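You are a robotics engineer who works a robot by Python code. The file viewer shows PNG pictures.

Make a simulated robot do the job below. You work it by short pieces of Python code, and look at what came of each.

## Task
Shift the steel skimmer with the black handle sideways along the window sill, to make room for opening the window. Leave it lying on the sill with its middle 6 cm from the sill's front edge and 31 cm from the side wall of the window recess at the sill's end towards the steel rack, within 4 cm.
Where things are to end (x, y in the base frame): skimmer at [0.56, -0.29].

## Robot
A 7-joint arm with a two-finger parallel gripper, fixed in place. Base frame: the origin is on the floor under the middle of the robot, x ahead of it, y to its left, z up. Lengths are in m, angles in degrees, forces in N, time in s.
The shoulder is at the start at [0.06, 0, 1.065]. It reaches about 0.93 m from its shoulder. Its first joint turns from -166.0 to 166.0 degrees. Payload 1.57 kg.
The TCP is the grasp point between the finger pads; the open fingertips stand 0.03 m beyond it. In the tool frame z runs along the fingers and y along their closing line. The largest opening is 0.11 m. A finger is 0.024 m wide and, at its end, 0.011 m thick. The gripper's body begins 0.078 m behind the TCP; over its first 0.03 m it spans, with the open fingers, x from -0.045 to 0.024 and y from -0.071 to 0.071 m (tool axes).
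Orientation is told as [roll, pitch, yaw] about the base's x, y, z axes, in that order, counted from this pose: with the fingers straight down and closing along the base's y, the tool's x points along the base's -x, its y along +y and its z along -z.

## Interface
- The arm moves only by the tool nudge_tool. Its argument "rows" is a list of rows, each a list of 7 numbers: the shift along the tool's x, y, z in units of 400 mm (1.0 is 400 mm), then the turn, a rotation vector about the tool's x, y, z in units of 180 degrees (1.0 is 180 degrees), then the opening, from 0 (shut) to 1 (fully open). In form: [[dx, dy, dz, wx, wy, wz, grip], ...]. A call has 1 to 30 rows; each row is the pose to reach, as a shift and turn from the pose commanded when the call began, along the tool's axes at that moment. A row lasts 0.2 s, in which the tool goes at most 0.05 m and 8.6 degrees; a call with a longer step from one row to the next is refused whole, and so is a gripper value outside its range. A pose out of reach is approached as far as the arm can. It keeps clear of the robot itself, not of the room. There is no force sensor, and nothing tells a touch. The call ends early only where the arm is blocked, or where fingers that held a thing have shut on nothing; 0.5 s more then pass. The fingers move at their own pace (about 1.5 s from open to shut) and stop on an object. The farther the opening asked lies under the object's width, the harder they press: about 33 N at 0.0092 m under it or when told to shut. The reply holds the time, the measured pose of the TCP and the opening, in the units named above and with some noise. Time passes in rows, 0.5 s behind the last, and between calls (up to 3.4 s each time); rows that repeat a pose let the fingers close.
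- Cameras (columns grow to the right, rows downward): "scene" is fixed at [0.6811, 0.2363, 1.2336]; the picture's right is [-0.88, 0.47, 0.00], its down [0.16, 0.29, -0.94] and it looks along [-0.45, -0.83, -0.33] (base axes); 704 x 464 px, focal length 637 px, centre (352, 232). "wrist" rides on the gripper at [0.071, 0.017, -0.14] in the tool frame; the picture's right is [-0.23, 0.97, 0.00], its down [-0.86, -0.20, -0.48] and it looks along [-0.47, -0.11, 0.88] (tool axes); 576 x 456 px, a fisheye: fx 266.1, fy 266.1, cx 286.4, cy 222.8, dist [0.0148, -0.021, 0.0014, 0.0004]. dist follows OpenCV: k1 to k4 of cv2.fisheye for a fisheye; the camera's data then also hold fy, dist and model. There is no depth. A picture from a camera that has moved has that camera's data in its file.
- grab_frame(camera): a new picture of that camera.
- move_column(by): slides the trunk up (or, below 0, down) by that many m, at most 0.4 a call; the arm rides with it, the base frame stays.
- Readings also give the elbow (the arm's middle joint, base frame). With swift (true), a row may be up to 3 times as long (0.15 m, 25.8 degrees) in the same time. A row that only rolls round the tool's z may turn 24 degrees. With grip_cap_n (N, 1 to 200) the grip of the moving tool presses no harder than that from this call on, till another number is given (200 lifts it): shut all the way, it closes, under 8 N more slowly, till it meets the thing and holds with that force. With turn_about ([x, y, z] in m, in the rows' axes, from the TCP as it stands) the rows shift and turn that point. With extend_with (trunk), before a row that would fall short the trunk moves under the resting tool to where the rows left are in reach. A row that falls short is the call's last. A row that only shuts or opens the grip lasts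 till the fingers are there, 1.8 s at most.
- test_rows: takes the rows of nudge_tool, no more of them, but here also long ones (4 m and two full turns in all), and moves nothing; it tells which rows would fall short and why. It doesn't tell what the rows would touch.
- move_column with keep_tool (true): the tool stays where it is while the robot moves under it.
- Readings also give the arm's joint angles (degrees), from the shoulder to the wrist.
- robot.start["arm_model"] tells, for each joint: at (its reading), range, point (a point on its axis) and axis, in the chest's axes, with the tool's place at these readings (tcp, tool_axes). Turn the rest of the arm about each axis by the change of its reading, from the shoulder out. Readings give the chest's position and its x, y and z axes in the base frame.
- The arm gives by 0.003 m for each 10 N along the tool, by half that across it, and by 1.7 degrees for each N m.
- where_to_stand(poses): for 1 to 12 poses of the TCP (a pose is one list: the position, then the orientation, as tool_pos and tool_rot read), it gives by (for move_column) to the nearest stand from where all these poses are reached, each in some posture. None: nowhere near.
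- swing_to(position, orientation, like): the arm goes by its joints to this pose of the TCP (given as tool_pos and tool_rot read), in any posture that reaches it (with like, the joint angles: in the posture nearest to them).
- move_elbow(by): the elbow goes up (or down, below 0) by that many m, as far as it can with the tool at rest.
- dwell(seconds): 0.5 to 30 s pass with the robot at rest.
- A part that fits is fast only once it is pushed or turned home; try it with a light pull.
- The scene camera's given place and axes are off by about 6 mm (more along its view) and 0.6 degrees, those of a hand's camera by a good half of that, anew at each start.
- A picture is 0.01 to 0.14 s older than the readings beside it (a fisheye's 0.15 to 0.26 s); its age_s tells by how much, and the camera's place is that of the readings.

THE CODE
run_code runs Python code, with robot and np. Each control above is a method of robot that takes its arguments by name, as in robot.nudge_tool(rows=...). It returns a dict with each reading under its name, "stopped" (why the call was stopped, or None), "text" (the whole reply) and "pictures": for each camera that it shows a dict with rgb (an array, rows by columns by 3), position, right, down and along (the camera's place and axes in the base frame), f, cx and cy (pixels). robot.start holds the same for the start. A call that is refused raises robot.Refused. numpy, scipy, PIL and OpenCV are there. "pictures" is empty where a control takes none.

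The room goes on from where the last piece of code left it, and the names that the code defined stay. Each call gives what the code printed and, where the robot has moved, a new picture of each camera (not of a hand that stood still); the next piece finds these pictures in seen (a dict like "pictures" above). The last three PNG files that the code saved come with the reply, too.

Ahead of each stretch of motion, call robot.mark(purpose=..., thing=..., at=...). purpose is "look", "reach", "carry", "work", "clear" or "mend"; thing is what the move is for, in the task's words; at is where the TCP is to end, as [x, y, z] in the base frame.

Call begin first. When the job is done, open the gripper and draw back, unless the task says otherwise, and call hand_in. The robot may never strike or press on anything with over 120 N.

Request:
begin()

```text
The code runs in /workdir/runs/start0.
time_s: 0.0
tool_pos: [0.3228, -0.3422, 1.0395]
tool_rot: [0.0, -0.1, 0.0]
width: 0.1101
joint angles: [52.5, -3.6, 19.1, 92.5, 0.0, 72.0, -52.5]
elbow: [0.1, -0.0542, 1.3632]
trunk travel left (down, up): [-0.472, 0.118]
chest position: [-0.0, 0.0001, 1.0655]
chest axes: [[1.0, 0.0004, 0.0], [-0.0004, 1.0, 0.0], [0.0, 0.0, 1.0]]
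at 0 s; pictures: scene, wrist
```

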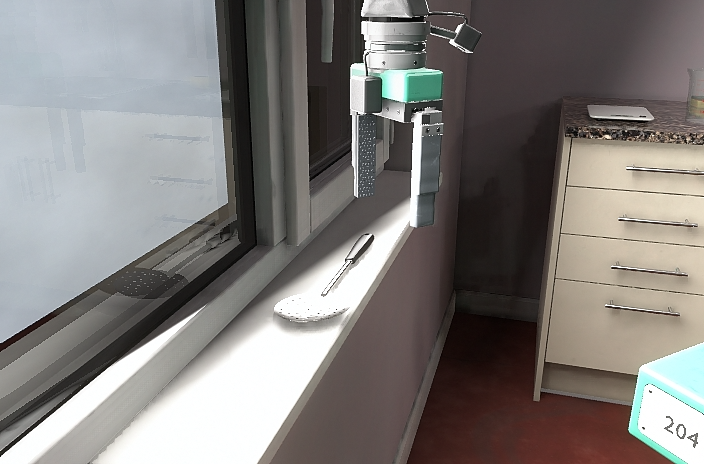

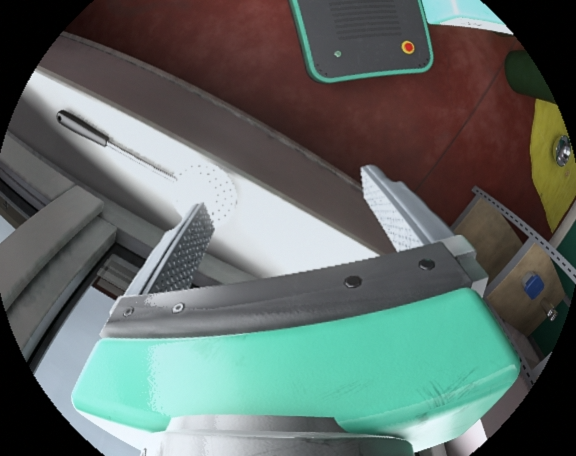

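```python
import cv2, numpy as np
from PIL import Image
s=robot.start
print({k:v for k,v in s.items() if k not in('pictures',)})
for c,p in s['pictures'].items():
    print(c,{k:v for k,v in p.items() if k!='rgb'})
sc=s['pictures']['scene']; wr=s['pictures']['wrist']
Image.fromarray(sc['rgb']).crop((240,160,460,360)).resize((1100,1000),Image.BICUBIC).save('a.png')
Image.fromarray(wr['rgb']).crop((20,60,280,260)).resize((1300,1000),Image.BICUBIC).save('b.png')
```

```text
{'stopped': None, 'text': 'time_s: 0.0\ntool_pos: [0.3228, -0.3422, 1.0395]\ntool_rot: [0.0, -0.1, 0.0]\nwidth: 0.1101\njoint angles: [52.5, -3.6, 19.1, 92.5, 0.0, 72.0, -52.5]\nelbow: [0.1, -0.0542, 1.3632]\ntrunk travel left (down, up): [-0.472, 0.118]\nchest position: [-0.0, 0.0001, 1.0655]\nchest axes: [[1.0, 0.0004, 0.0], [-0.0004, 1.0, 0.0], [0.0, 0.0, 1.0]]', 'time_s': 0.0, 'tool_pos': [0.3228, -0.3422, 1.0395], 'tool_rot': [0.0, -0.1, 0.0], 'width': 0.1101, 'joint angles': [52.5, -3.6, 19.1, 92.5, 0.0, 72.0, -52.5], 'elbow': [0.1, -0.0542, 1.3632], 'trunk travel left (down, up)': [-0.472, 0.118], 'chest position': [-0.0, 0.0001, 1.0655], 'chest axes': [[1.0, 0.0004, 0.0], [-0.0004, 1.0, 0.0], [0.0, 0.0, 1.0]], 'arm_model': {'at': [52.5, -3.62, 19.11, 92.47, 0.0, 72.05, -52.52], 'range': [[-164.0, 164.0], [-84.0, 118.0], [-26.0, 95.0], [2.0, 147.0], [-84.0, 84.0], [-115.0, 115.0], [-172.0, 172.0]], 'point': [[0.06, 0.0, -0.164], [0.06, 0.0, 0.0001], [0.054, 0.0079, 0.1562], [0.1012, -0.0536, 0.297], [0.2778, -0.2838, 0.242], [0.3225, -0.3421, 0.2182], [0.3225, -0.3421, 0.1482]], 'axis': [[0.0, 0.0, -1.0], [0.7934, 0.6088, 0.0], [0.7934, 0.6088, 0.0], [0.7934, 0.6088, 0.0], [-0.1877, 0.2445, -0.9513], [0.7933, 0.6088, 0.0], [0.0, 0.0, -1.0]], 'slides': [False, False, False, False, False, False, False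], 'tcp': [0.3225, -0.3421, -0.0248], 'tool_axes': [[-1.0, -0.0005, 0.0], [-0.0005, 1.0, 0.0], [0.0, 0.0, -1.0]]}}
scene {'position': array([0.6811, 0.2363, 1.2336]), 'right': array([-0.8815,  0.4723,  0.    ]), 'down': array([ 0.1575,  0.294 , -0.9427]), 'along': array([-0.4452, -0.831 , -0.3335]), 'f': 637.4, 'cx': 352.0, 'cy': 232.0, 'age_s': 0.111}
wrist {'position': array([ 0.2501, -0.3268,  1.1808]), 'right': array([ 2.247e-01,  9.744e-01, -4.000e-04]), 'down': array([ 0.8558, -0.1971,  0.4784]), 'along': array([ 0.4661, -0.1079, -0.8782]), 'f': 266.1, 'cx': 286.4, 'cy': 222.8, 'fy': 266.1, 'dist': array([ 0.0148, -0.021 ,  0.0014,  0.0004]), 'model': 'fisheye', 'age_s': 0.23}
at 0 s; pictures: a.png, b.png
```

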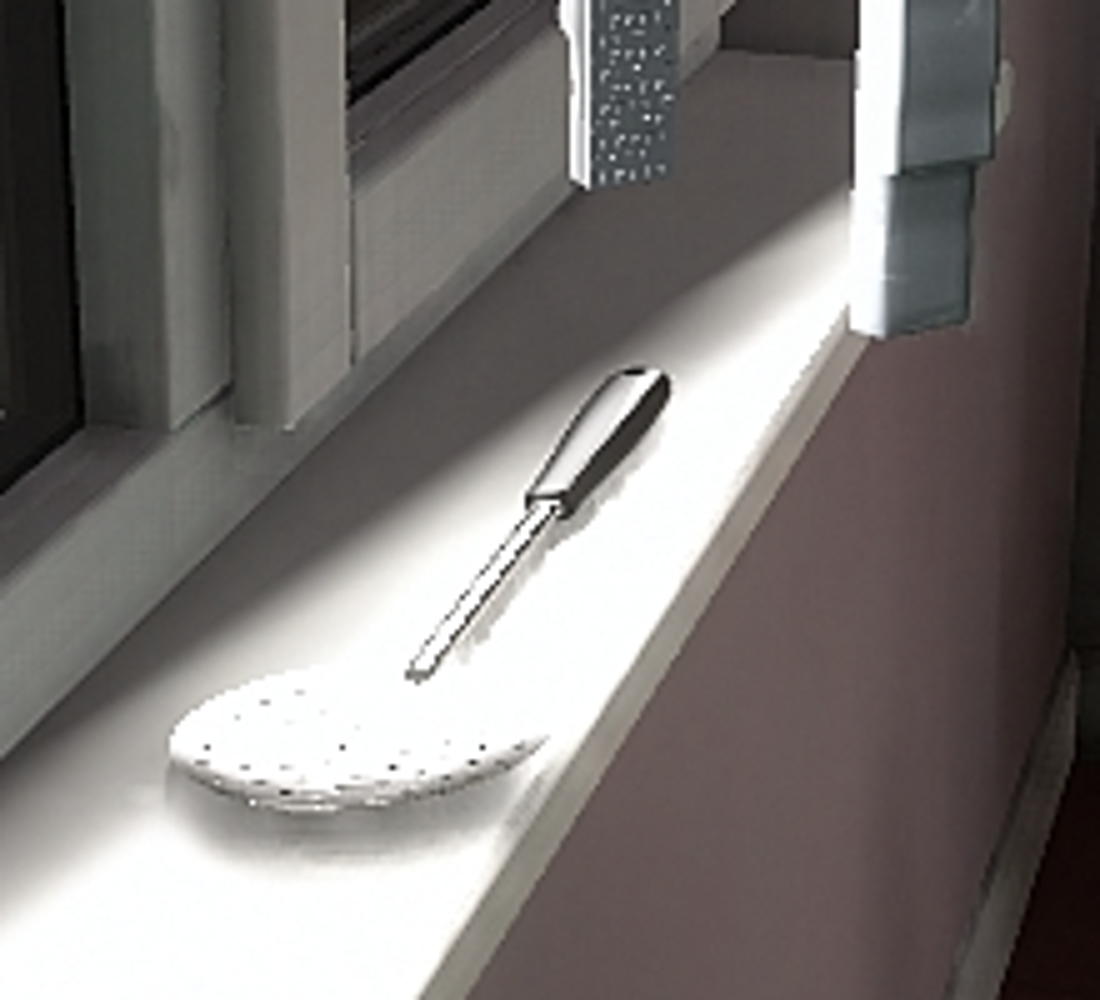

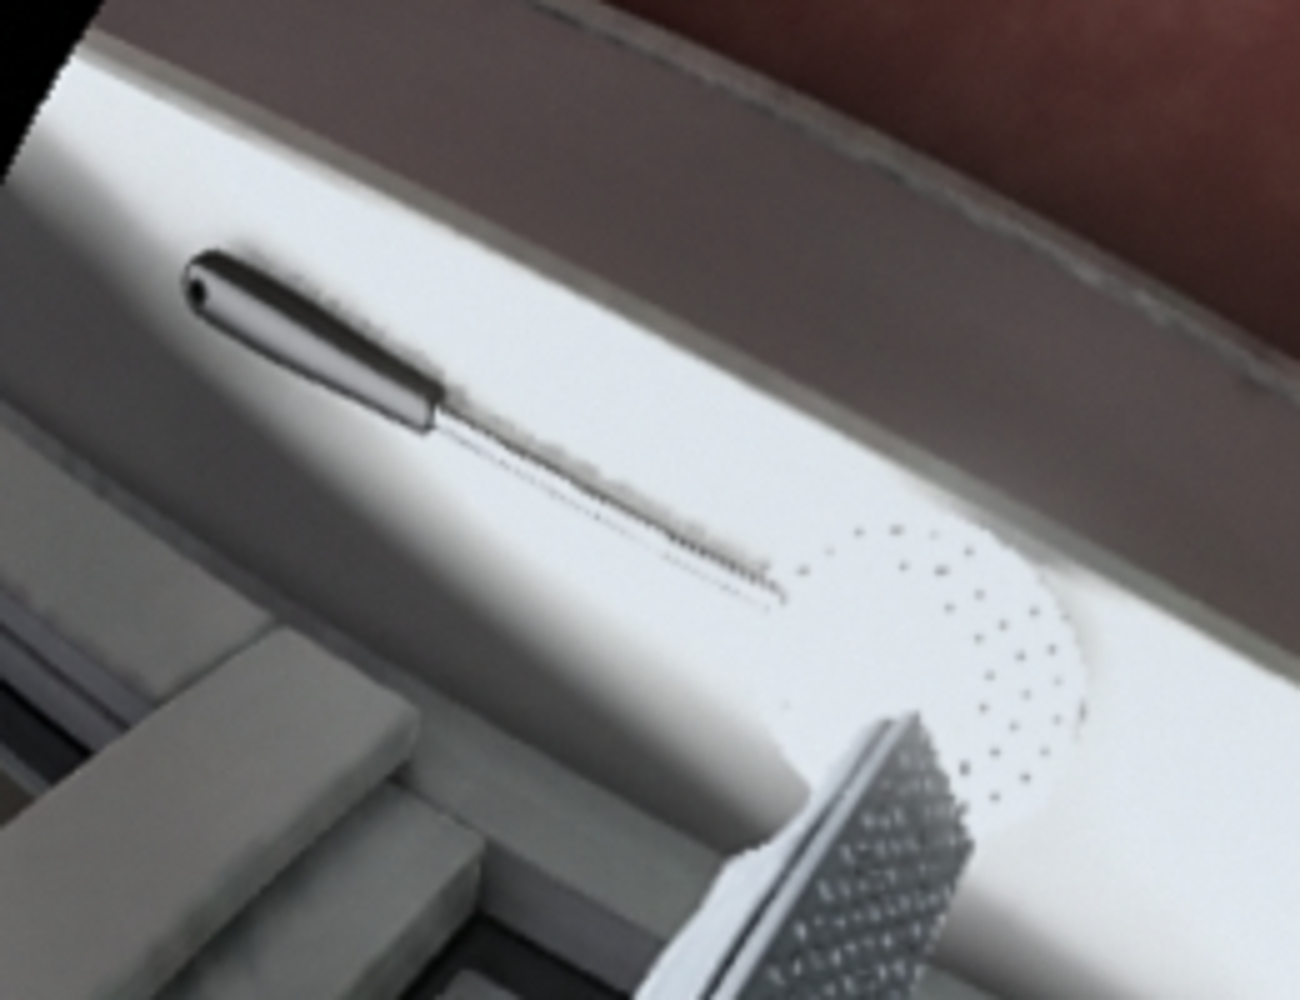

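```python
def ray(p,u,v):
    if p.get('model')=='fisheye':
        K=np.array([[p['f'],0,p['cx']],[0,p['fy'],p['cy']],[0,0,1]])
        xd,yd=(u-p['cx'])/p['f'],(v-p['cy'])/p['fy']; td=np.hypot(xd,yd); t=td; k=p['dist']
        for _ in range(30): t=td/(1+k[0]*t**2+k[1]*t**4+k[2]*t**6+k[3]*t**8)
        d=np.array([np.sin(t)*xd/td,np.sin(t)*yd/td,np.cos(t)])
    else: d=np.array([(u-p['cx'])/p['f'],(v-p['cy'])/p['f'],1])
    d=d[0]*np.array(p['right'])+d[1]*np.array(p['down'])+d[2]*np.array(p['along'])
    return np.array(p['position']),d/np.linalg.norm(d)
def proj(p,X):
    X=np.asarray(X,float)-p['position']
    x,y,z=X@p['right'],X@p['down'],X@p['along']
    if p.get('model')=='fisheye':
        r=np.hypot(x,y); t=np.arctan2(r,z);k=p['dist']; td=t*(1+k[0]*t**2+k[1]*t**4+k[2]*t**6+k[3]*t**8)
        return np.stack([p['cx']+p['f']*td*x/r,p['cy']+p['fy']*td*y/r],-1)
    return np.stack([p['cx']+p['f']*x/z,p['cy']+p['f']*y/z],-1)
def tri(*rs):
    A=sum(np.eye(3)-np.outer(d,d) for o,d in rs); b=sum((np.eye(3)-np.outer(d,d))@o for o,d in rs)
    X=np.linalg.solve(A,b); return X,[np.linalg.norm(np.cross(X-o,d)) for o,d in rs]
def onz(p,u,v,z):
    o,d=ray(p,u,v); return o+d*(z-o[2])/d[2]
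S=lambda x,y:(240+(x+.5)/5-.5,160+(y+.5)/5-.5)
W=lambda x,y:(20+(x+.5)/5-.5,60+(y+.5)/5-.5)
np.set_printoptions(precision=4,suppress=True)
for n,a,b in[('junc',(548,497),(435,412)),('hole',(633,372),(197,292)),('shaft',(418,677),(780,600)),('frame corner',(290,428),(418,712)),('frame c2',(168,430),(484,838))]:
    print(n,*tri(ray(sc,*S(*a)),ray(wr,*W(*b))))
# edge: two planes
def plane(p,pts):
    D=np.array([ray(p,*q)[1] for q in pts]); n=np.linalg.svd(D)[2][-1]; return n,n@p['position']
n1,c1=plane(sc,[S(420,995),S(848,305),(259,463)]); n2,c2=plane(wr,[W(90,55),W(600,310),W(1295,685),(385,257)])
d=np.cross(n1,n2); d/=np.linalg.norm(d); print(d)
for y in(-.7,-.5,-.3,-.1): print(np.linalg.solve([n1,n2,[0,1,0]],[c1,c2,y]))
```

```text
junc [ 0.2399 -0.5901  0.8552] [np.float64(0.003404515472951881), np.float64(0.0034045154729518733)]
hole [ 0.1664 -0.6664  0.861 ] [np.float64(0.003134209634277429), np.float64(0.003134209634277378)]
shaft [ 0.3276 -0.505   0.8474] [np.float64(0.0026336972405083606), np.float64(0.0026336972405083606)]
frame corner [ 0.3171 -0.6172  0.8831] [np.float64(0.0027360507728169704), np.float64(0.0027360507728168603)]
frame c2 [ 0.3591 -0.6094  0.8912] [np.float64(0.004386383442382455), np.float64(0.00438638344238261)]
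[ 0.7164  0.6947 -0.0654]
[ 0.0377 -0.7     0.8893]
[ 0.244  -0.5     0.8705]
[ 0.4502 -0.3     0.8517]
[ 0.6565 -0.1     0.8329]
at 0 s; pictures: none, as the robot has not moved
```

```python
for z in(.82,.83,.84,.85):
    print(z)
    for p,pts in((sc,[S(848,305),S(420,995),(259,463)]),(wr,[W(90,55),W(600,310),W(1295,685),(385,257)])):
        P=np.array([onz(p,*q,z) for q in pts]); k=np.polyfit(P[:,0],P[:,1],1); print('  ',np.degrees(np.arctan(k[0])),np.polyval(k,.3))
def ortho(p,z,x0=-.1,x1=.9,y0=-1,y1=0,r=.001):
    xs,ys=np.meshgrid(np.arange(x0,x1,r),np.arange(y1,y0,-r))
    uv=proj(p,np.stack([xs,ys,xs*0+z],-1)).astype(np.float32)
    im=cv2.remap(p['rgb'],uv[...,0],uv[...,1],cv2.INTER_CUBIC)
    for x in np.arange(np.ceil(x0*10)/10,x1,.1):
        for y in np.arange(np.ceil(y0*10)/10,y1,.1):
            cv2.drawMarker(im,(round((x-x0)/r),round((y1-y)/r)),(0,120,255),0,8)
    cv2.circle(im,(round((.56-x0)/r),round((y1+.29)/r)),5,(255,0,0),1)
    return im
Image.fromarray(ortho(sc,.84)).save('a.png');Image.fromarray(ortho(wr,.84)).save('b.png')
Image.fromarray(sc['rgb']).resize((1408,928),Image.BICUBIC).save('c.png')
```

```text
0.82
   46.131649851550755 -0.48087038687711603
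   45.52767414900759 -0.47000220868553677
0.83
   46.1316498515507 -0.47311625733762114
   45.52767414900756 -0.4646244397874785
0.84
   46.13164985155072 -0.46536212779812663
   45.52767414900757 -0.45924667088942056
0.85
   46.13164985155075 -0.45760799825863147
   45.52767414900757 -0.45386890199136204
at 0 s; pictures: a.png, b.png, c.png
```

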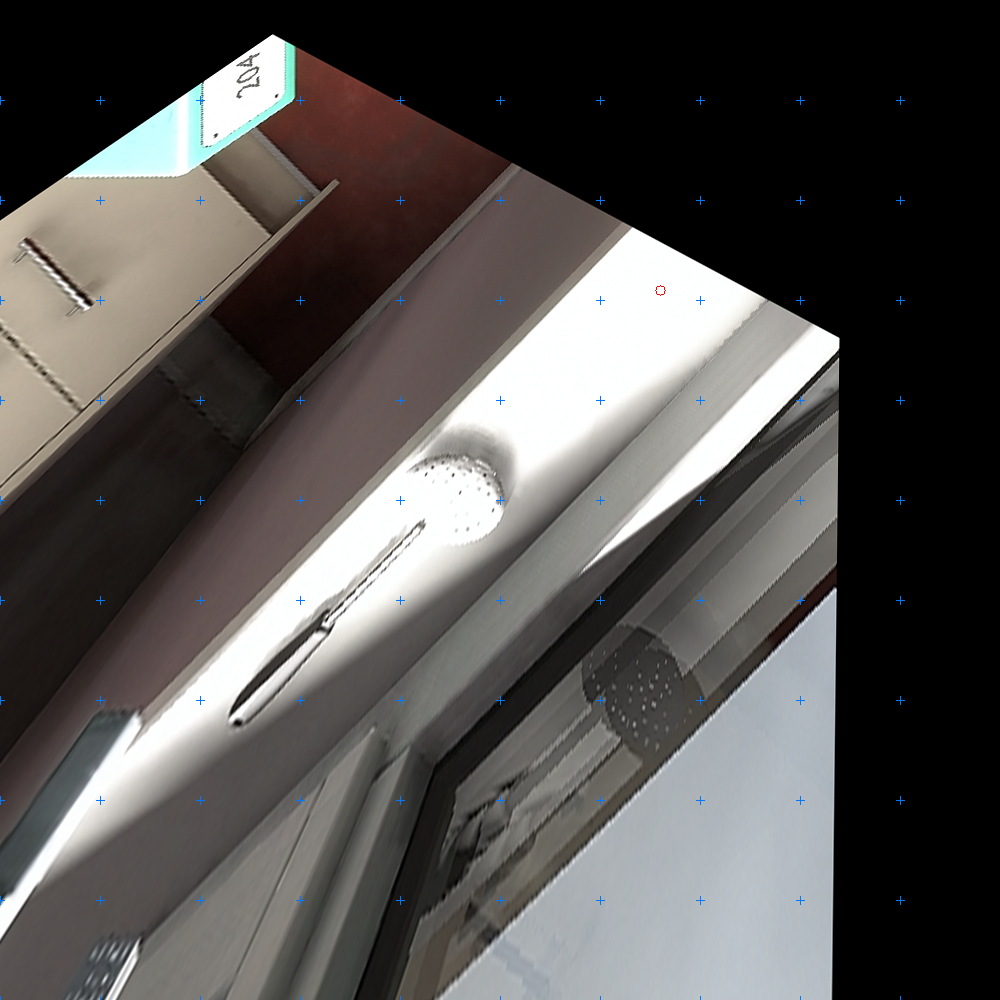

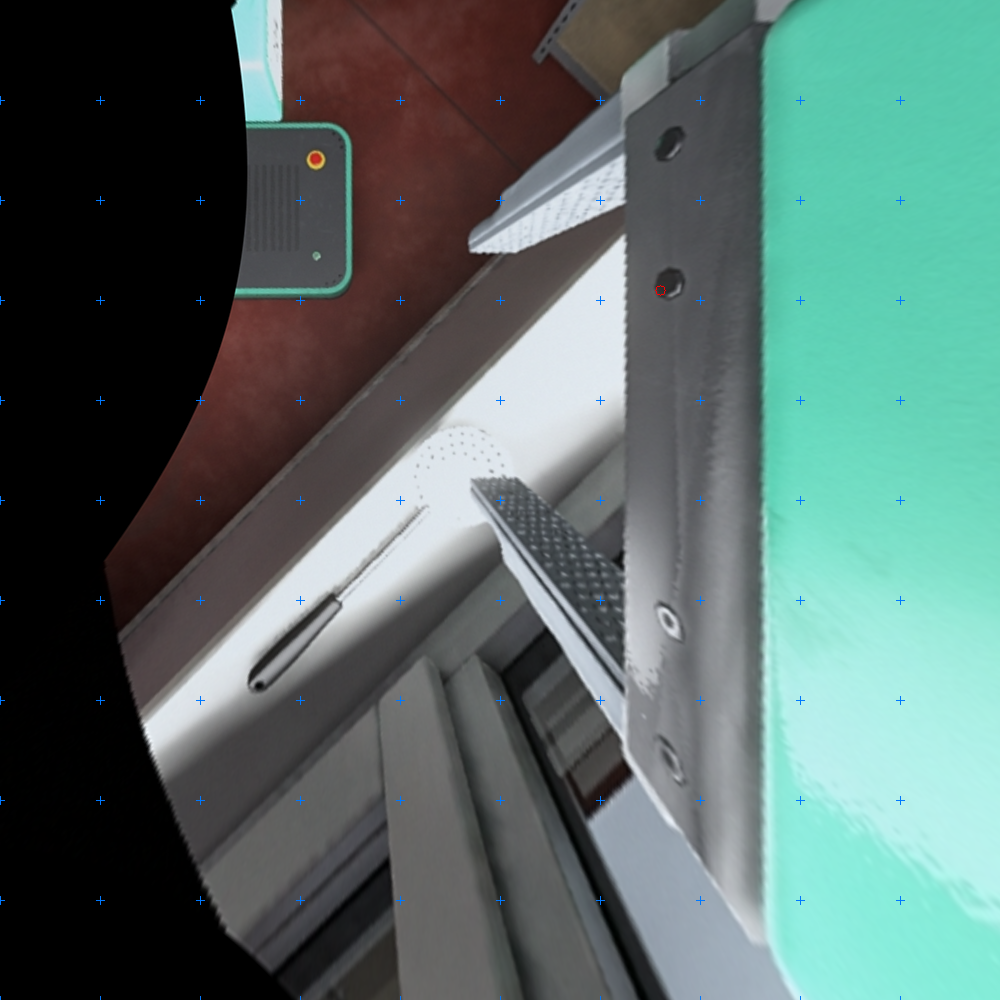

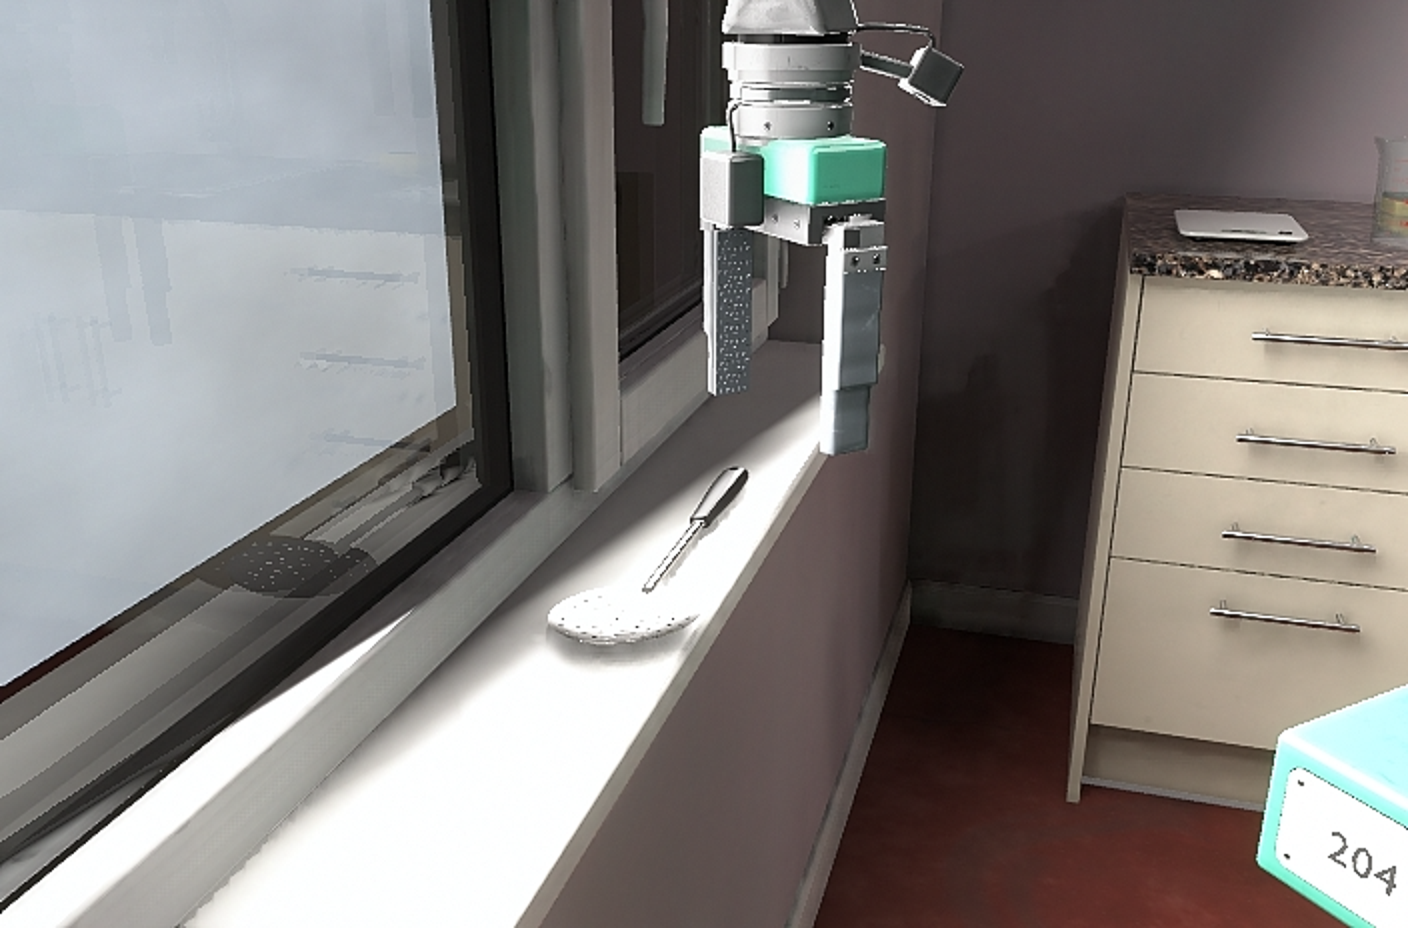

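```python
from scipy.spatial.transform import Rotation as Rot
a=np.radians(45.8); U=np.array([np.cos(a),np.sin(a),0]); N=np.array([np.sin(a),-np.cos(a),0]); O=np.array([.3,-.462,0]); Z=np.array([0,0,1.])
sd=lambda X:np.array([(X-O)@U,(X-O)@N,X[2]])
xyz=lambda s_,d_,z_:O+s_*U+d_*N+z_*Z
for n,a_,b in[('junc',(548,497),(435,412)),('hole',(633,372),(197,292)),('shaft',(418,677),(780,600)),('sash corner',(290,428),(418,712)),('sash c0',(352,365),(282,624)),('frame c2',(168,430),(484,838))]:
    print(n,sd(tri(ray(sc,*S(*a_)),ray(wr,*W(*b)))[0]))
print('target',sd(np.array([.56,-.29,.84])))
# window handle ray
for px in((332,61),(322,61)):
  o,d=ray(sc,*px)
  for s_ in(-.1,-.13,-.16,-.4,-.7):
    t=(s_-(o-O)@U)/(d@U); print('win handle',sd(o+t*d))
# frame base line
for q in[(95,460),(150,402),(240,308),S(565,200)]: print('base',sd(onz(sc,*q,.838)))
print('far corner',sd(onz(sc,*S(720,50),.838)))
# gripper body
R0=np.diag([-1.,1,-1]); 
def Rof(rpy): return Rot.from_euler('xyz',rpy,degrees=True).as_matrix()@R0
T=np.array(s['tool_pos']);R=Rof(s['tool_rot'])
for q in[(100,338),(73,400),(475,290),(519,370),(100,332),(115,298),(442,240),(465,236)]:
    o,d=ray(wr,*q); o=R.T@(o-T); d=R.T@d; print(q,o+d*(.024-o[0])/d[0])
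Image.fromarray(sc['rgb']).crop((280,0,500,240)).resize((1100,1200),Image.BICUBIC).save('a.png')
```

```text
junc [-0.1337  0.0463  0.8552]
hole [-0.2397  0.0467  0.861 ]
shaft [-0.0116  0.0498  0.8474]
sash corner [-0.0993  0.1205  0.8831]
sash c0 [-0.1569  0.1198  0.8837]
frame c2 [-0.0645  0.1451  0.8912]
target [0.3046 0.0665 0.84  ]
win handle [-0.1     0.0639  1.1626]
win handle [-0.13    0.0735  1.1601]
win handle [-0.16    0.0831  1.1577]
win handle [-0.4    0.16   1.138]
win handle [-0.7     0.2561  1.1134]
win handle [-0.1     0.0785  1.1623]
win handle [-0.13    0.0886  1.1598]
win handle [-0.16    0.0987  1.1574]
win handle [-0.4     0.1796  1.1376]
win handle [-0.7     0.2807  1.1129]
base [0.3651 0.149  0.838 ]
base [0.2704 0.1518 0.838 ]
base [0.0393 0.1573 0.838 ]
base [-0.5118  0.152   0.838 ]
far corner [-0.7937  0.1497  0.838 ]
(100, 338) [ 0.024  -0.0571 -0.1018]
(73, 400) [ 0.024  -0.0554 -0.1263]
(475, 290) [ 0.024   0.0512 -0.1034]
(519, 370) [ 0.024   0.0499 -0.1277]
(100, 332) [ 0.024  -0.0589 -0.0992]
(115, 298) [ 0.024  -0.062  -0.0817]
(442, 240) [ 0.024   0.0528 -0.0808]
(465, 236) [ 0.024   0.061  -0.0819]
at 0 s; pictures: a.png
```

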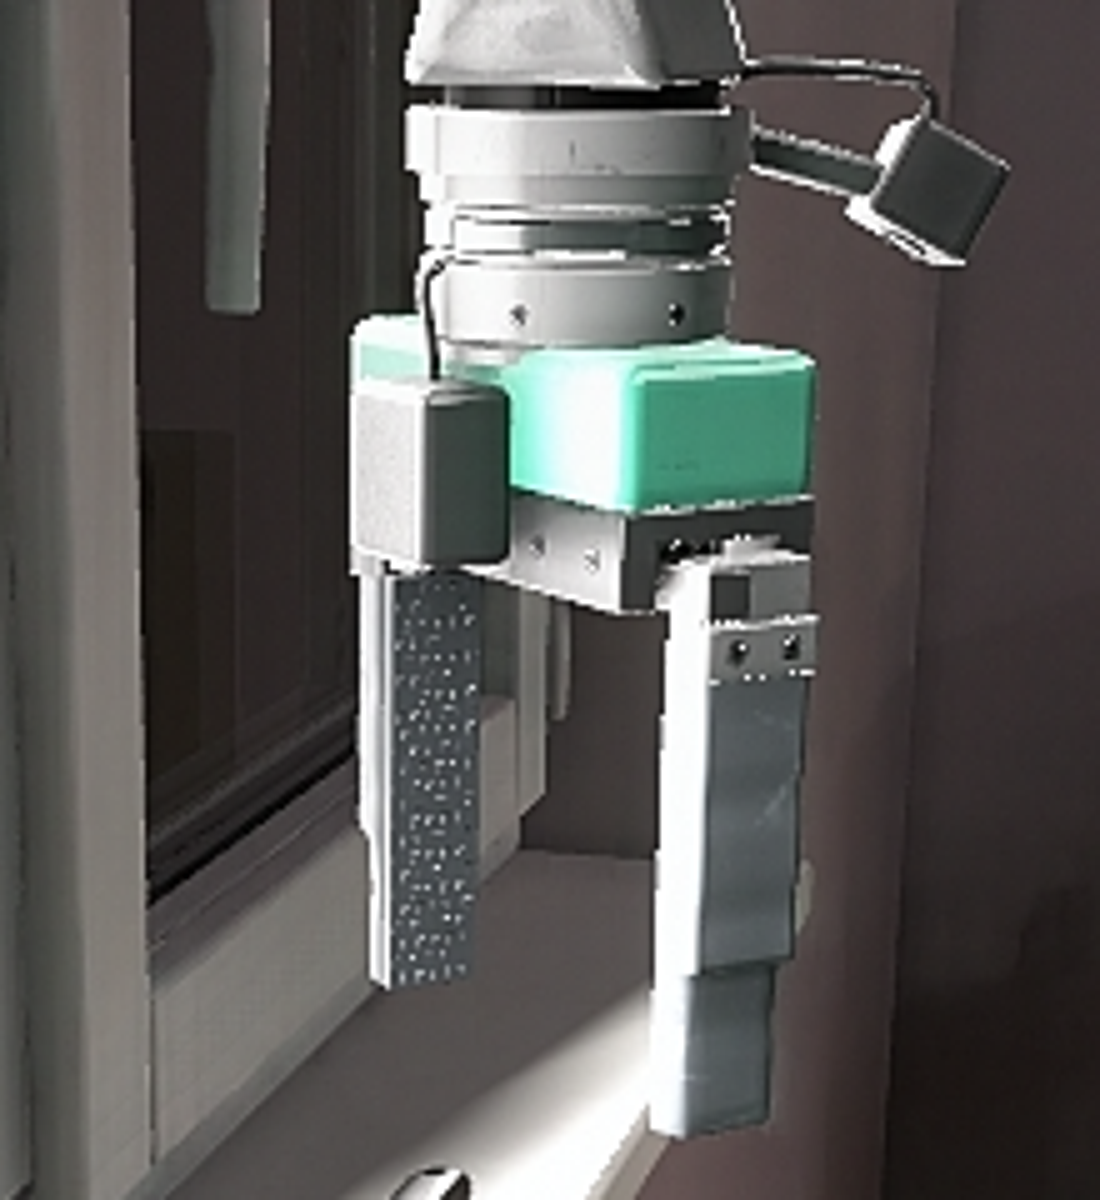

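```python
from scipy.spatial.transform import Slerp
def Rg(tilt):
    t=np.radians(tilt); z=-Z*np.cos(t)+N*np.sin(t); x=-U; return np.column_stack([x,np.cross(z,x),z])
cmdT=np.array([.3226,-.3421,1.0402]); cmdR=Rof([0,0,0]); cmdG=1.
def mkrows(poses):
    return [[*map(float,cmdR.T@(T-cmdT)/.4),*map(float,Rot.from_matrix(cmdR.T@R).as_rotvec()/np.pi),float(g)] for T,R,g in poses]
def line(T,R,g,n):
    sl=Slerp([0,1],Rot.from_matrix([cmdR,R])); out=[]
    for i in range(1,n+1):
        t=i/n; e=t*t*(3-2*t); out.append((cmdT+(T-cmdT)*e,sl(e).as_matrix(),cmdG+(g-cmdG)*e))
    return out
def go(poses,**k):
    global cmdT,cmdR,cmdG
    r=robot.nudge_tool(rows=mkrows(poses),**k); cmdT,cmdR,cmdG=poses[-1]; print(r['text'],r['stopped']); print('cmd',cmdT,'sd meas',sd(np.array(r['tool_pos']))); return r
pre=xyz(-.155,.012,.945)
P=line(pre,Rg(7),.45,10)
t=robot.test_rows(rows=mkrows(P+[(xyz(-.155,.046,.872),Rg(7),.45),(xyz(.22,.062,.89),Rg(7),.45)])); print(t['text'])
```

```text
every row is in reach
at 0 s; pictures: scene, wrist
```

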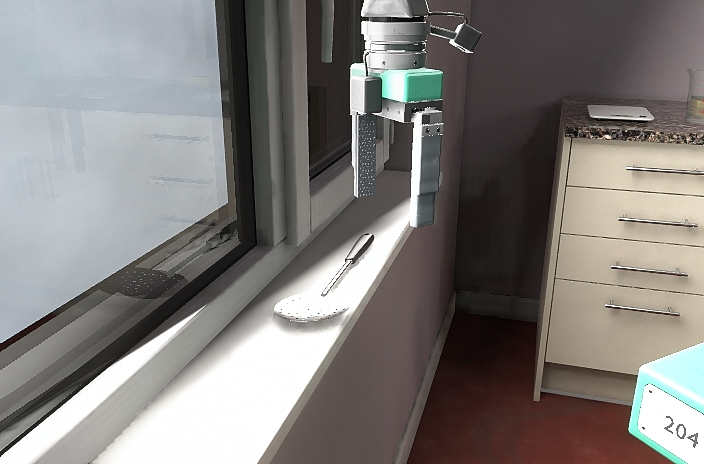

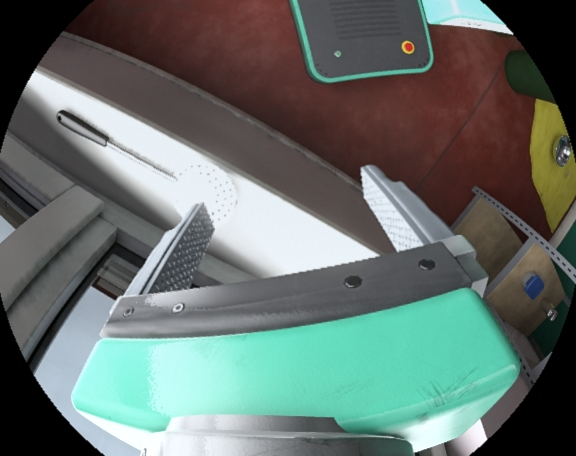

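```python
robot.mark(purpose='reach',thing='steel skimmer with the black handle',at=pre.tolist())
r1=go(P)
```

```text
time_s: 2.5
tool_pos: [0.2011, -0.5819, 0.9439]
tool_rot: [-7.1, 0.0, 45.6]
width: 0.051
joint angles: [79.3, 28.9, 17.7, 64.2, -9.0, 63.1, -116.6]
elbow: [0.1007, -0.2125, 1.2819]
joints allow a turn about the tool's z of: [290.0, -50.0]
trunk travel left (down, up): [-0.472, 0.118]
chest position: [-0.0, 0.0001, 1.0655]
chest axes: [[1.0, 0.0, 0.0], [0.0, 1.0, 0.0], [0.0, 0.0, 1.0]] None
cmd [ 0.2005 -0.5815  0.945 ] sd meas [-0.1549  0.0127  0.9439]
at 3 s; pictures: scene, wrist
```

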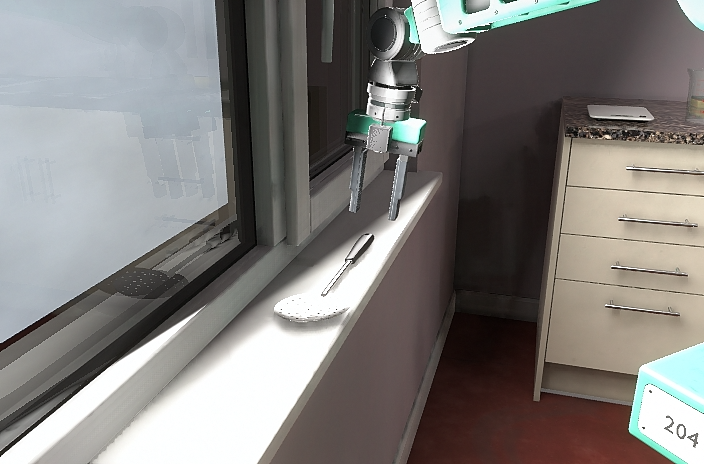

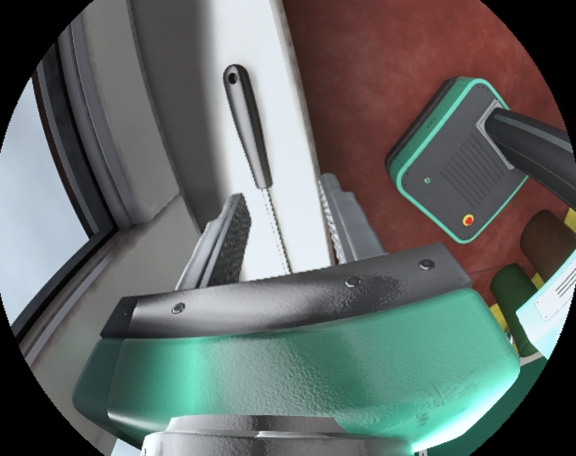

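```python
sc1=seen['scene'];w1=seen['wrist']
print({k:v for k,v in w1.items() if k!='rgb'})
Image.fromarray(w1['rgb']).crop((160,40,360,280)).resize((1000,1200),Image.BICUBIC).save('a.png')
Image.fromarray(sc1['rgb']).crop((310,190,420,300)).resize((1100,1100),Image.BICUBIC).save('b.png')
Image.fromarray(wr['rgb']).crop((40,90,140,170)).resize((1000,800),Image.BICUBIC).save('c.png')
```

```text
{'position': array([ 0.126 , -0.6084,  1.0808]), 'right': array([-0.5314,  0.8384, -0.1208]), 'down': array([0.6977, 0.5141, 0.4989]), 'along': array([ 0.4804,  0.1809, -0.8582]), 'f': 266.1, 'cx': 286.4, 'cy': 222.8, 'fy': 266.1, 'dist': array([ 0.0148, -0.021 ,  0.0014,  0.0004]), 'model': 'fisheye', 'age_s': 0.224}
at 3 s; pictures: a.png, b.png, c.png
```

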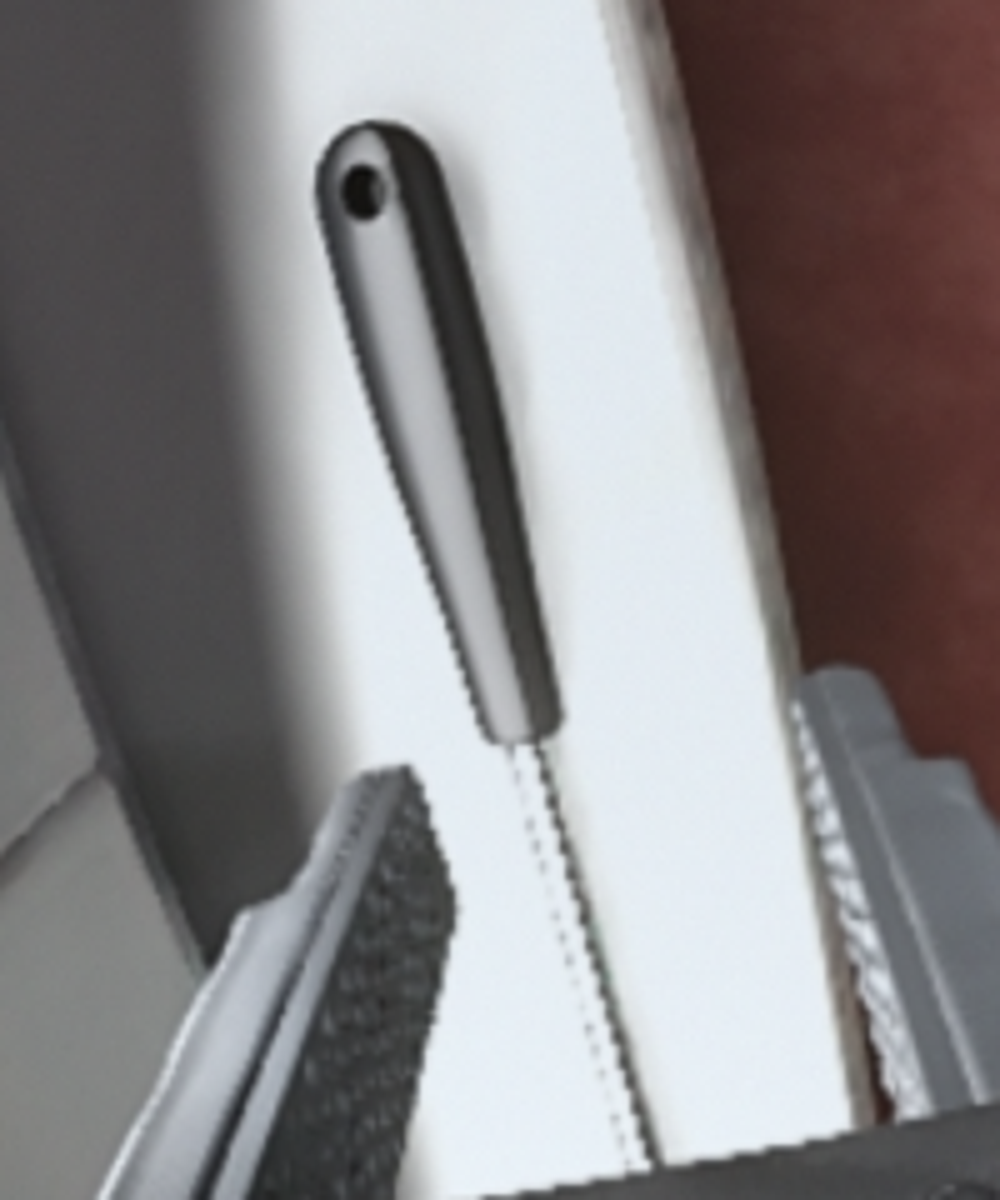

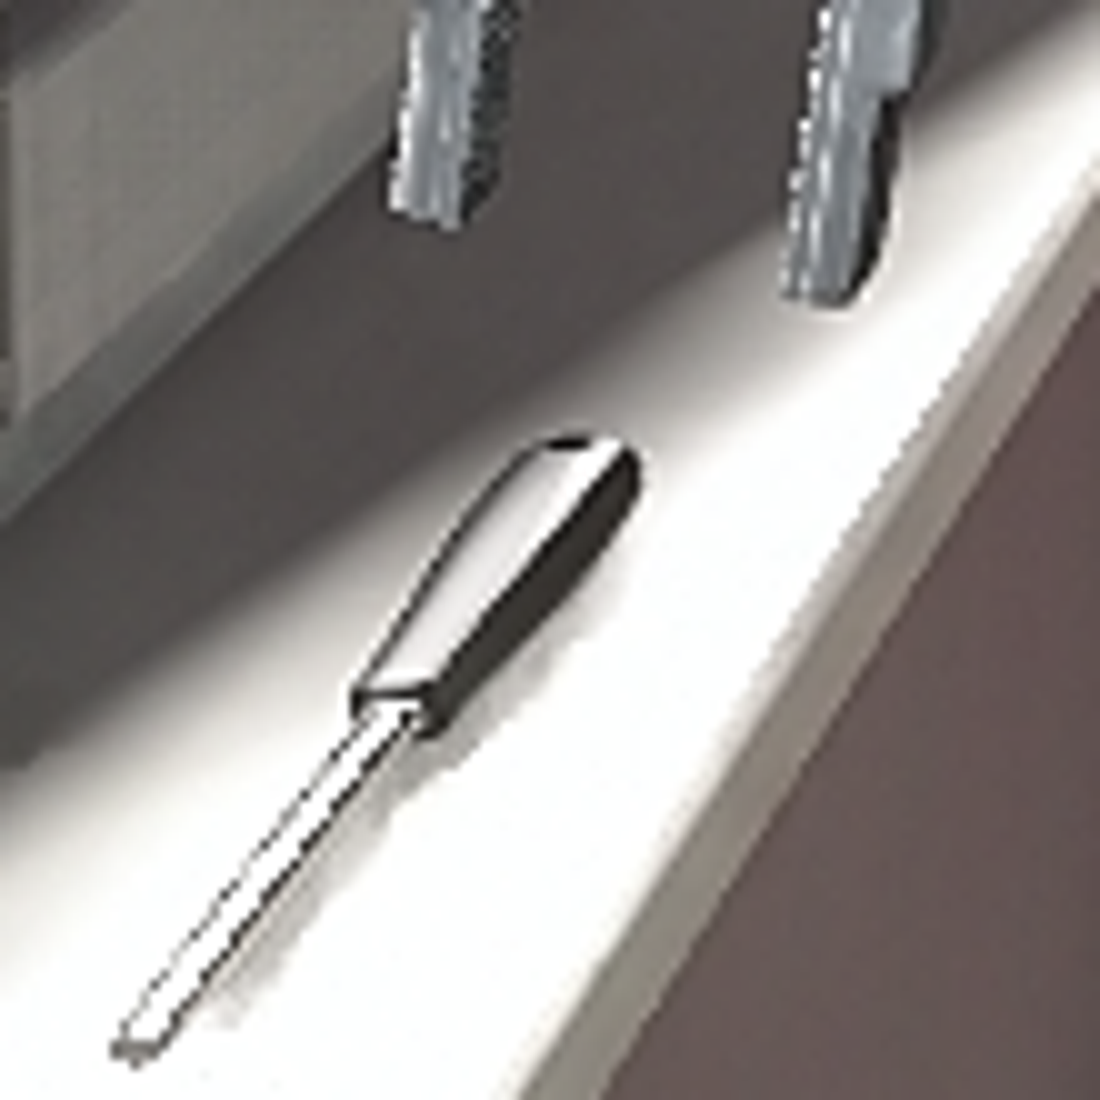

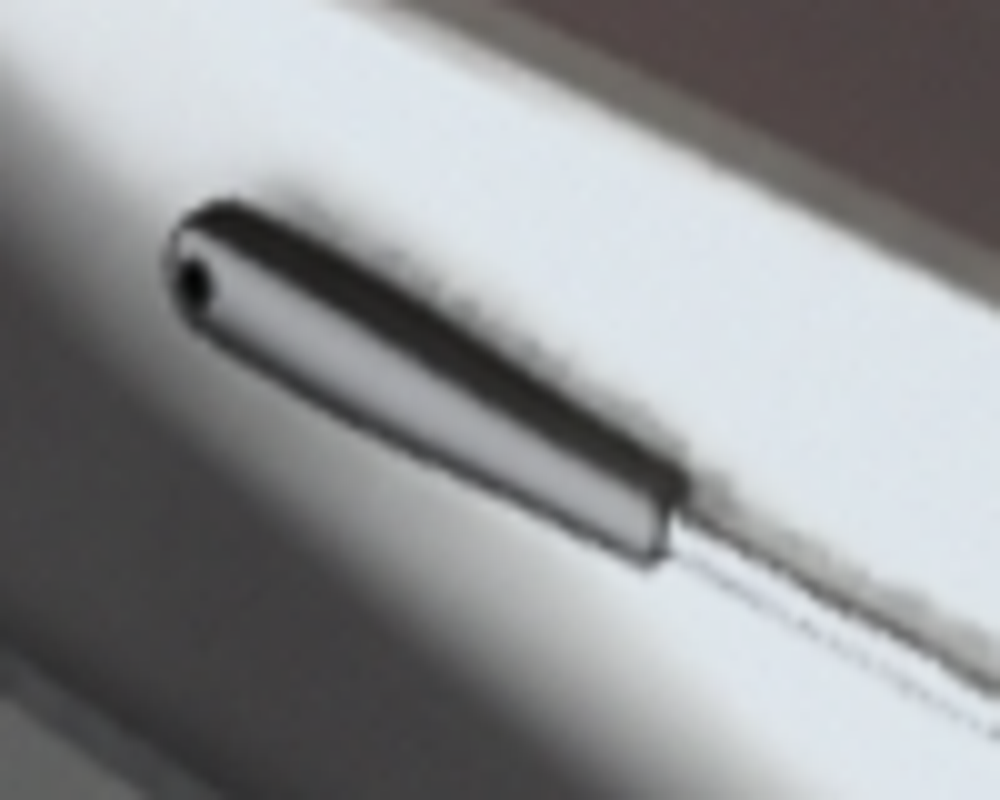

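```python
from scipy.optimize import least_squares
C=lambda ox,oy,k:(lambda x,y:(ox+(x+.5)/k-.5,oy+(y+.5)/k-.5))
A1=C(160,40,5);B1=C(310,190,10);C0=C(40,90,10);G0=C(280,0,5)
T0,Ra=np.array(s['tool_pos']),Rof(s['tool_rot']);T1,Rb=np.array(r1['tool_pos']),Rof(r1['tool_rot'])
def adj(p,e):
    M=np.column_stack([p['right'],p['down'],p['along']]); q=dict(p); q['position']=p['position']+M@e[:3]
    M=M@Rot.from_rotvec(e[3:]).as_matrix(); q['right'],q['down'],q['along']=M.T; return q
h0,h1=.055,.0253
known=[(0,T0+Ra@[-.012,-h0,.03],G0(393,988)),(0,T0+Ra@[.012,-h0,.03],G0(475,978)),(0,T0+Ra@[-.012,h0+.011,.03],G0(682,1137)),(0,T0+Ra@[.012,h0+.011,.03],G0(768,1123)),
(0,T1+Rb@[-.012,-h1,.03],B1(458,228)),(0,T1+Rb@[-.012,-h1-.011,.03],B1(388,210)),(0,T1+Rb@[-.012,h1,.03],B1(783,297)),(0,T1+Rb@[-.012,h1+.011,.03],B1(848,308)),
(2,T1+Rb@[.012,-h1,.03],A1(410,765)),(2,T1+Rb@[-.012,-h1,.03],A1(457,895)),(2,T1+Rb@[.012,h1,.03],A1(790,680)),
(1,T0+Ra@[.012,-h0,.03],W(917,712)),(1,T0+Ra@[-.012,-h0,.03],W(973,848)),(1,T0+Ra@[.012,h0,.03],(361,167))]
pts={'hole':[(0,B1(566,441)),(1,C0(194,286)),(2,A1(364,192))],'junc':[(0,B1(394,688)),(1,C0(660,528)),(2,A1(513,740))],
'sash':[(0,S(352,365)),(1,W(282,624)),(2,A1(103,765))],'shaft':[(0,B1(135,1052)),(1,W(780,602))],'sc':[(0,S(290,428)),(1,W(418,712))]}
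def res(x):
    cs=[adj(sc,x[:6]),adj(wr,x[6:12]),adj(w1,x[6:12])]; r=[]
    for c,X,uv in known: r+=list((proj(cs[c],X)-uv)/1.)
    for i,(n,ob) in enumerate(pts.items()):
        for c,uv in ob: r+=list((proj(cs[c],x[12+3*i:15+3*i])-uv)/.7)
    r+=list(x[:12]/np.array([.005,.005,.009]+[.008]*3+[.003,.003,.005]+[.005]*3)); return np.array(r)
cs=[sc,wr,w1]
x0=np.concatenate([np.zeros(12)]+[tri(*[ray(cs[c],*uv) for c,uv in ob])[0] for ob in pts.values()])
print(res(x0).round(1))
o=least_squares(res,x0);print(o.fun.round(1),o.x[:12]);cov=np.linalg.inv(o.jac.T@o.jac)
for i,n in enumerate(pts):print(n,sd(o.x[12+3*i:15+3*i]),np.sqrt(np.diag(cov))[12+3*i:15+3*i])
eS,eW=o.x[:6],o.x[6:12];cs=[adj(sc,eS),adj(wr,eW),adj(w1,eW)]
for z in(.83,.835,.84,.845,.85):
    print(z,'edge',[sd(onz(cs[c],*q,z))[:2] for c,q in[(0,B1(515,1095)),(0,(259,463)),(1,C0(700,160)),(1,W(1295,685)),(2,A1(855,1120)),(2,A1(755,600))]])
    print(z,'base',[sd(onz(cs[c],*q,z))[:2] for c,q in[(0,B1(5,520)),(0,B1(380,150)),(1,W(130,490)),(1,W(700,830)),(2,A1(205,965)),(2,A1(60,580))]])
```

```text
[-1.1  9.9  0.   9.1 -2.5 10.9 -0.4 10.   0.3  8.9  0.6  9.3 -1.   8.7
 -0.6  9.1  3.6 -1.4  3.8  2.4 -0.3 -0.3  7.3 -1.5  6.8 -0.5  1.9  0.5
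  2.4  2.6 -2.7  1.1 -2.1  3.4  1.8  3.1 -3.6  1.8  0.6  2.6  2.4  3.8
 -2.8  1.  -2.5  3.8  2.2  1.2 -1.   2.4  1.9  1.6 -1.1  2.4  0.   0.
  0.   0.   0.   0.   0.   0.   0.   0.   0.   0. ]
[-0.4 -0.1  0.7 -0.7 -1.3  0.6  0.7 -0.1  0.  -0.3  0.3  0.  -1.2 -0.4
 -0.8 -0.  -0.8 -1.3 -0.1  3.3 -2.6 -0.9  2.2 -1.2  2.2  0.6  1.2 -0.4
  1.1  0.2  0.4 -0.9 -1.   0.4  0.1  0.4 -0.6  0.6  0.4 -0.1  0.5  0.7
 -0.  -0.8 -0.8  0.5  0.2  0.1 -0.1  0.2 -0.4 -0.4  0.3 -0.5 -0.9  0.7
  0.  -1.4  0.6 -0.3  0.6 -0.1  1.1  0.4  0.2  0.2] [-0.0047  0.0034  0.0002 -0.011   0.0052 -0.0023  0.0019 -0.0003  0.0056
  0.0018  0.0012  0.0011]
hole [-0.2466  0.0488  0.8436] [0.0007 0.001  0.0016]
junc [-0.1387  0.0504  0.8393] [0.0008 0.0007 0.0012]
sash [-0.1604  0.123   0.8677] [0.0009 0.0008 0.0012]
shaft [-0.01    0.0517  0.8346] [0.001  0.0016 0.0018]
sc [-0.0999  0.1232  0.8693] [0.0011 0.0024 0.0019]
0.83 edge [array([-0.0212, -0.0011]), array([0.3332, 0.0007]), array([-0.1569, -0.0015]), array([0.1313, 0.0011]), array([-0.0288,  0.    ]), array([-0.1548, -0.0004])]
0.83 base [array([-0.2161,  0.1438]), array([-0.4401,  0.1403]), array([-0.2784,  0.1415]), array([-0.0091,  0.141 ]), array([-0.095 ,  0.1438]), array([-0.1923,  0.1416])]
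0.835 edge [array([-0.0113, -0.0037]), array([ 0.3386, -0.0019]), array([-0.1537, -0.0033]), array([ 0.1304, -0.0008]), array([-0.0327, -0.0005]), array([-0.1562, -0.0009])]
0.835 base [array([-0.2038,  0.1394]), array([-0.425 ,  0.1359]), array([-0.2735,  0.1376]), array([-0.008 ,  0.1371]), array([-0.0976,  0.1404]), array([-0.1929,  0.1383])]
0.84 edge [array([-0.0014, -0.0063]), array([ 0.3441, -0.0045]), array([-0.1505, -0.0052]), array([ 0.1294, -0.0027]), array([-0.0367, -0.0009]), array([-0.1576, -0.0013])]
0.84 base [array([-0.1915,  0.135 ]), array([-0.4099,  0.1315]), array([-0.2685,  0.1337]), array([-0.007 ,  0.1332]), array([-0.1002,  0.137 ]), array([-0.1936,  0.1349])]
0.845 edge [array([ 0.0084, -0.0089]), array([ 0.3495, -0.0072]), array([-0.1473, -0.007 ]), array([ 0.1285, -0.0046]), array([-0.0406, -0.0014]), array([-0.159 , -0.0018])]
0.845 base [array([-0.1792,  0.1306]), array([-0.3948,  0.1272]), array([-0.2635,  0.1298]), array([-0.0059,  0.1293]), array([-0.1028,  0.1336]), array([-0.1942,  0.1316])]
0.85 edge [array([ 0.0183, -0.0115]), array([ 0.3549, -0.0098]), array([-0.1441, -0.0088]), array([ 0.1275, -0.0064]), array([-0.0446, -0.0019]), array([-0.1604, -0.0023])]
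0.85 base [array([-0.1669,  0.1262]), array([-0.3797,  0.1228]), array([-0.2586,  0.1259]), array([-0.0048,  0.1254]), array([-0.1054,  0.1302]), array([-0.1948,  0.1282])]
at 3 s; pictures: none, as the robot has not moved
```

```python
gp=xyz(-.165,.047,.8632)
a0=sd(cmdT);a1=sd(gp);P=[];n=7
for i in range(1,n+1):
    t=i/n;e=t*t*(3-2*t);f=1-(1-e)**2
    P.append((xyz(a0[0]+(a1[0]-a0[0])*f,a0[1]+(a1[1]-a0[1])*f,a0[2]+(a1[2]-a0[2])*e),Rg(7-2*e),.45+(.33-.45)*e))
robot.mark(purpose='reach',thing='steel skimmer with the black handle',at=gp.tolist())
r2=go(P)
sc2=robot.grab_frame(camera='scene')['pictures']['scene'];w2=robot.grab_frame(camera='wrist')['pictures']['wrist']
Image.fromarray(w2['rgb']).crop((180,40,380,280)).resize((1000,1200),Image.BICUBIC).save('a.png')
Image.fromarray(sc2['rgb']).crop((310,190,420,300)).resize((1100,1100),Image.BICUBIC).save('b.png')
```

```text
time_s: 4.1
tool_pos: [0.2179, -0.6134, 0.8718]
tool_rot: [-5.7, 0.2, 45.7]
width: 0.0366
joint angles: [77.3, 42.9, 16.7, 54.2, -6.0, 61.3, -117.6]
elbow: [0.1168, -0.257, 1.2264]
joints allow a turn about the tool's z of: [290.0, -50.0]
trunk travel left (down, up): [-0.472, 0.118]
chest position: [-0.0004, 0.0007, 1.0659]
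chest axes: [[1.0, 0.0, 0.0005], [0.0, 1.0, -0.0011], [-0.0005, 0.0011, 1.0]] None
cmd [ 0.2187 -0.6131  0.8632] sd meas [-0.1658  0.0467  0.8718]
at 4 s; pictures: scene, wrist, a.png, b.png
```

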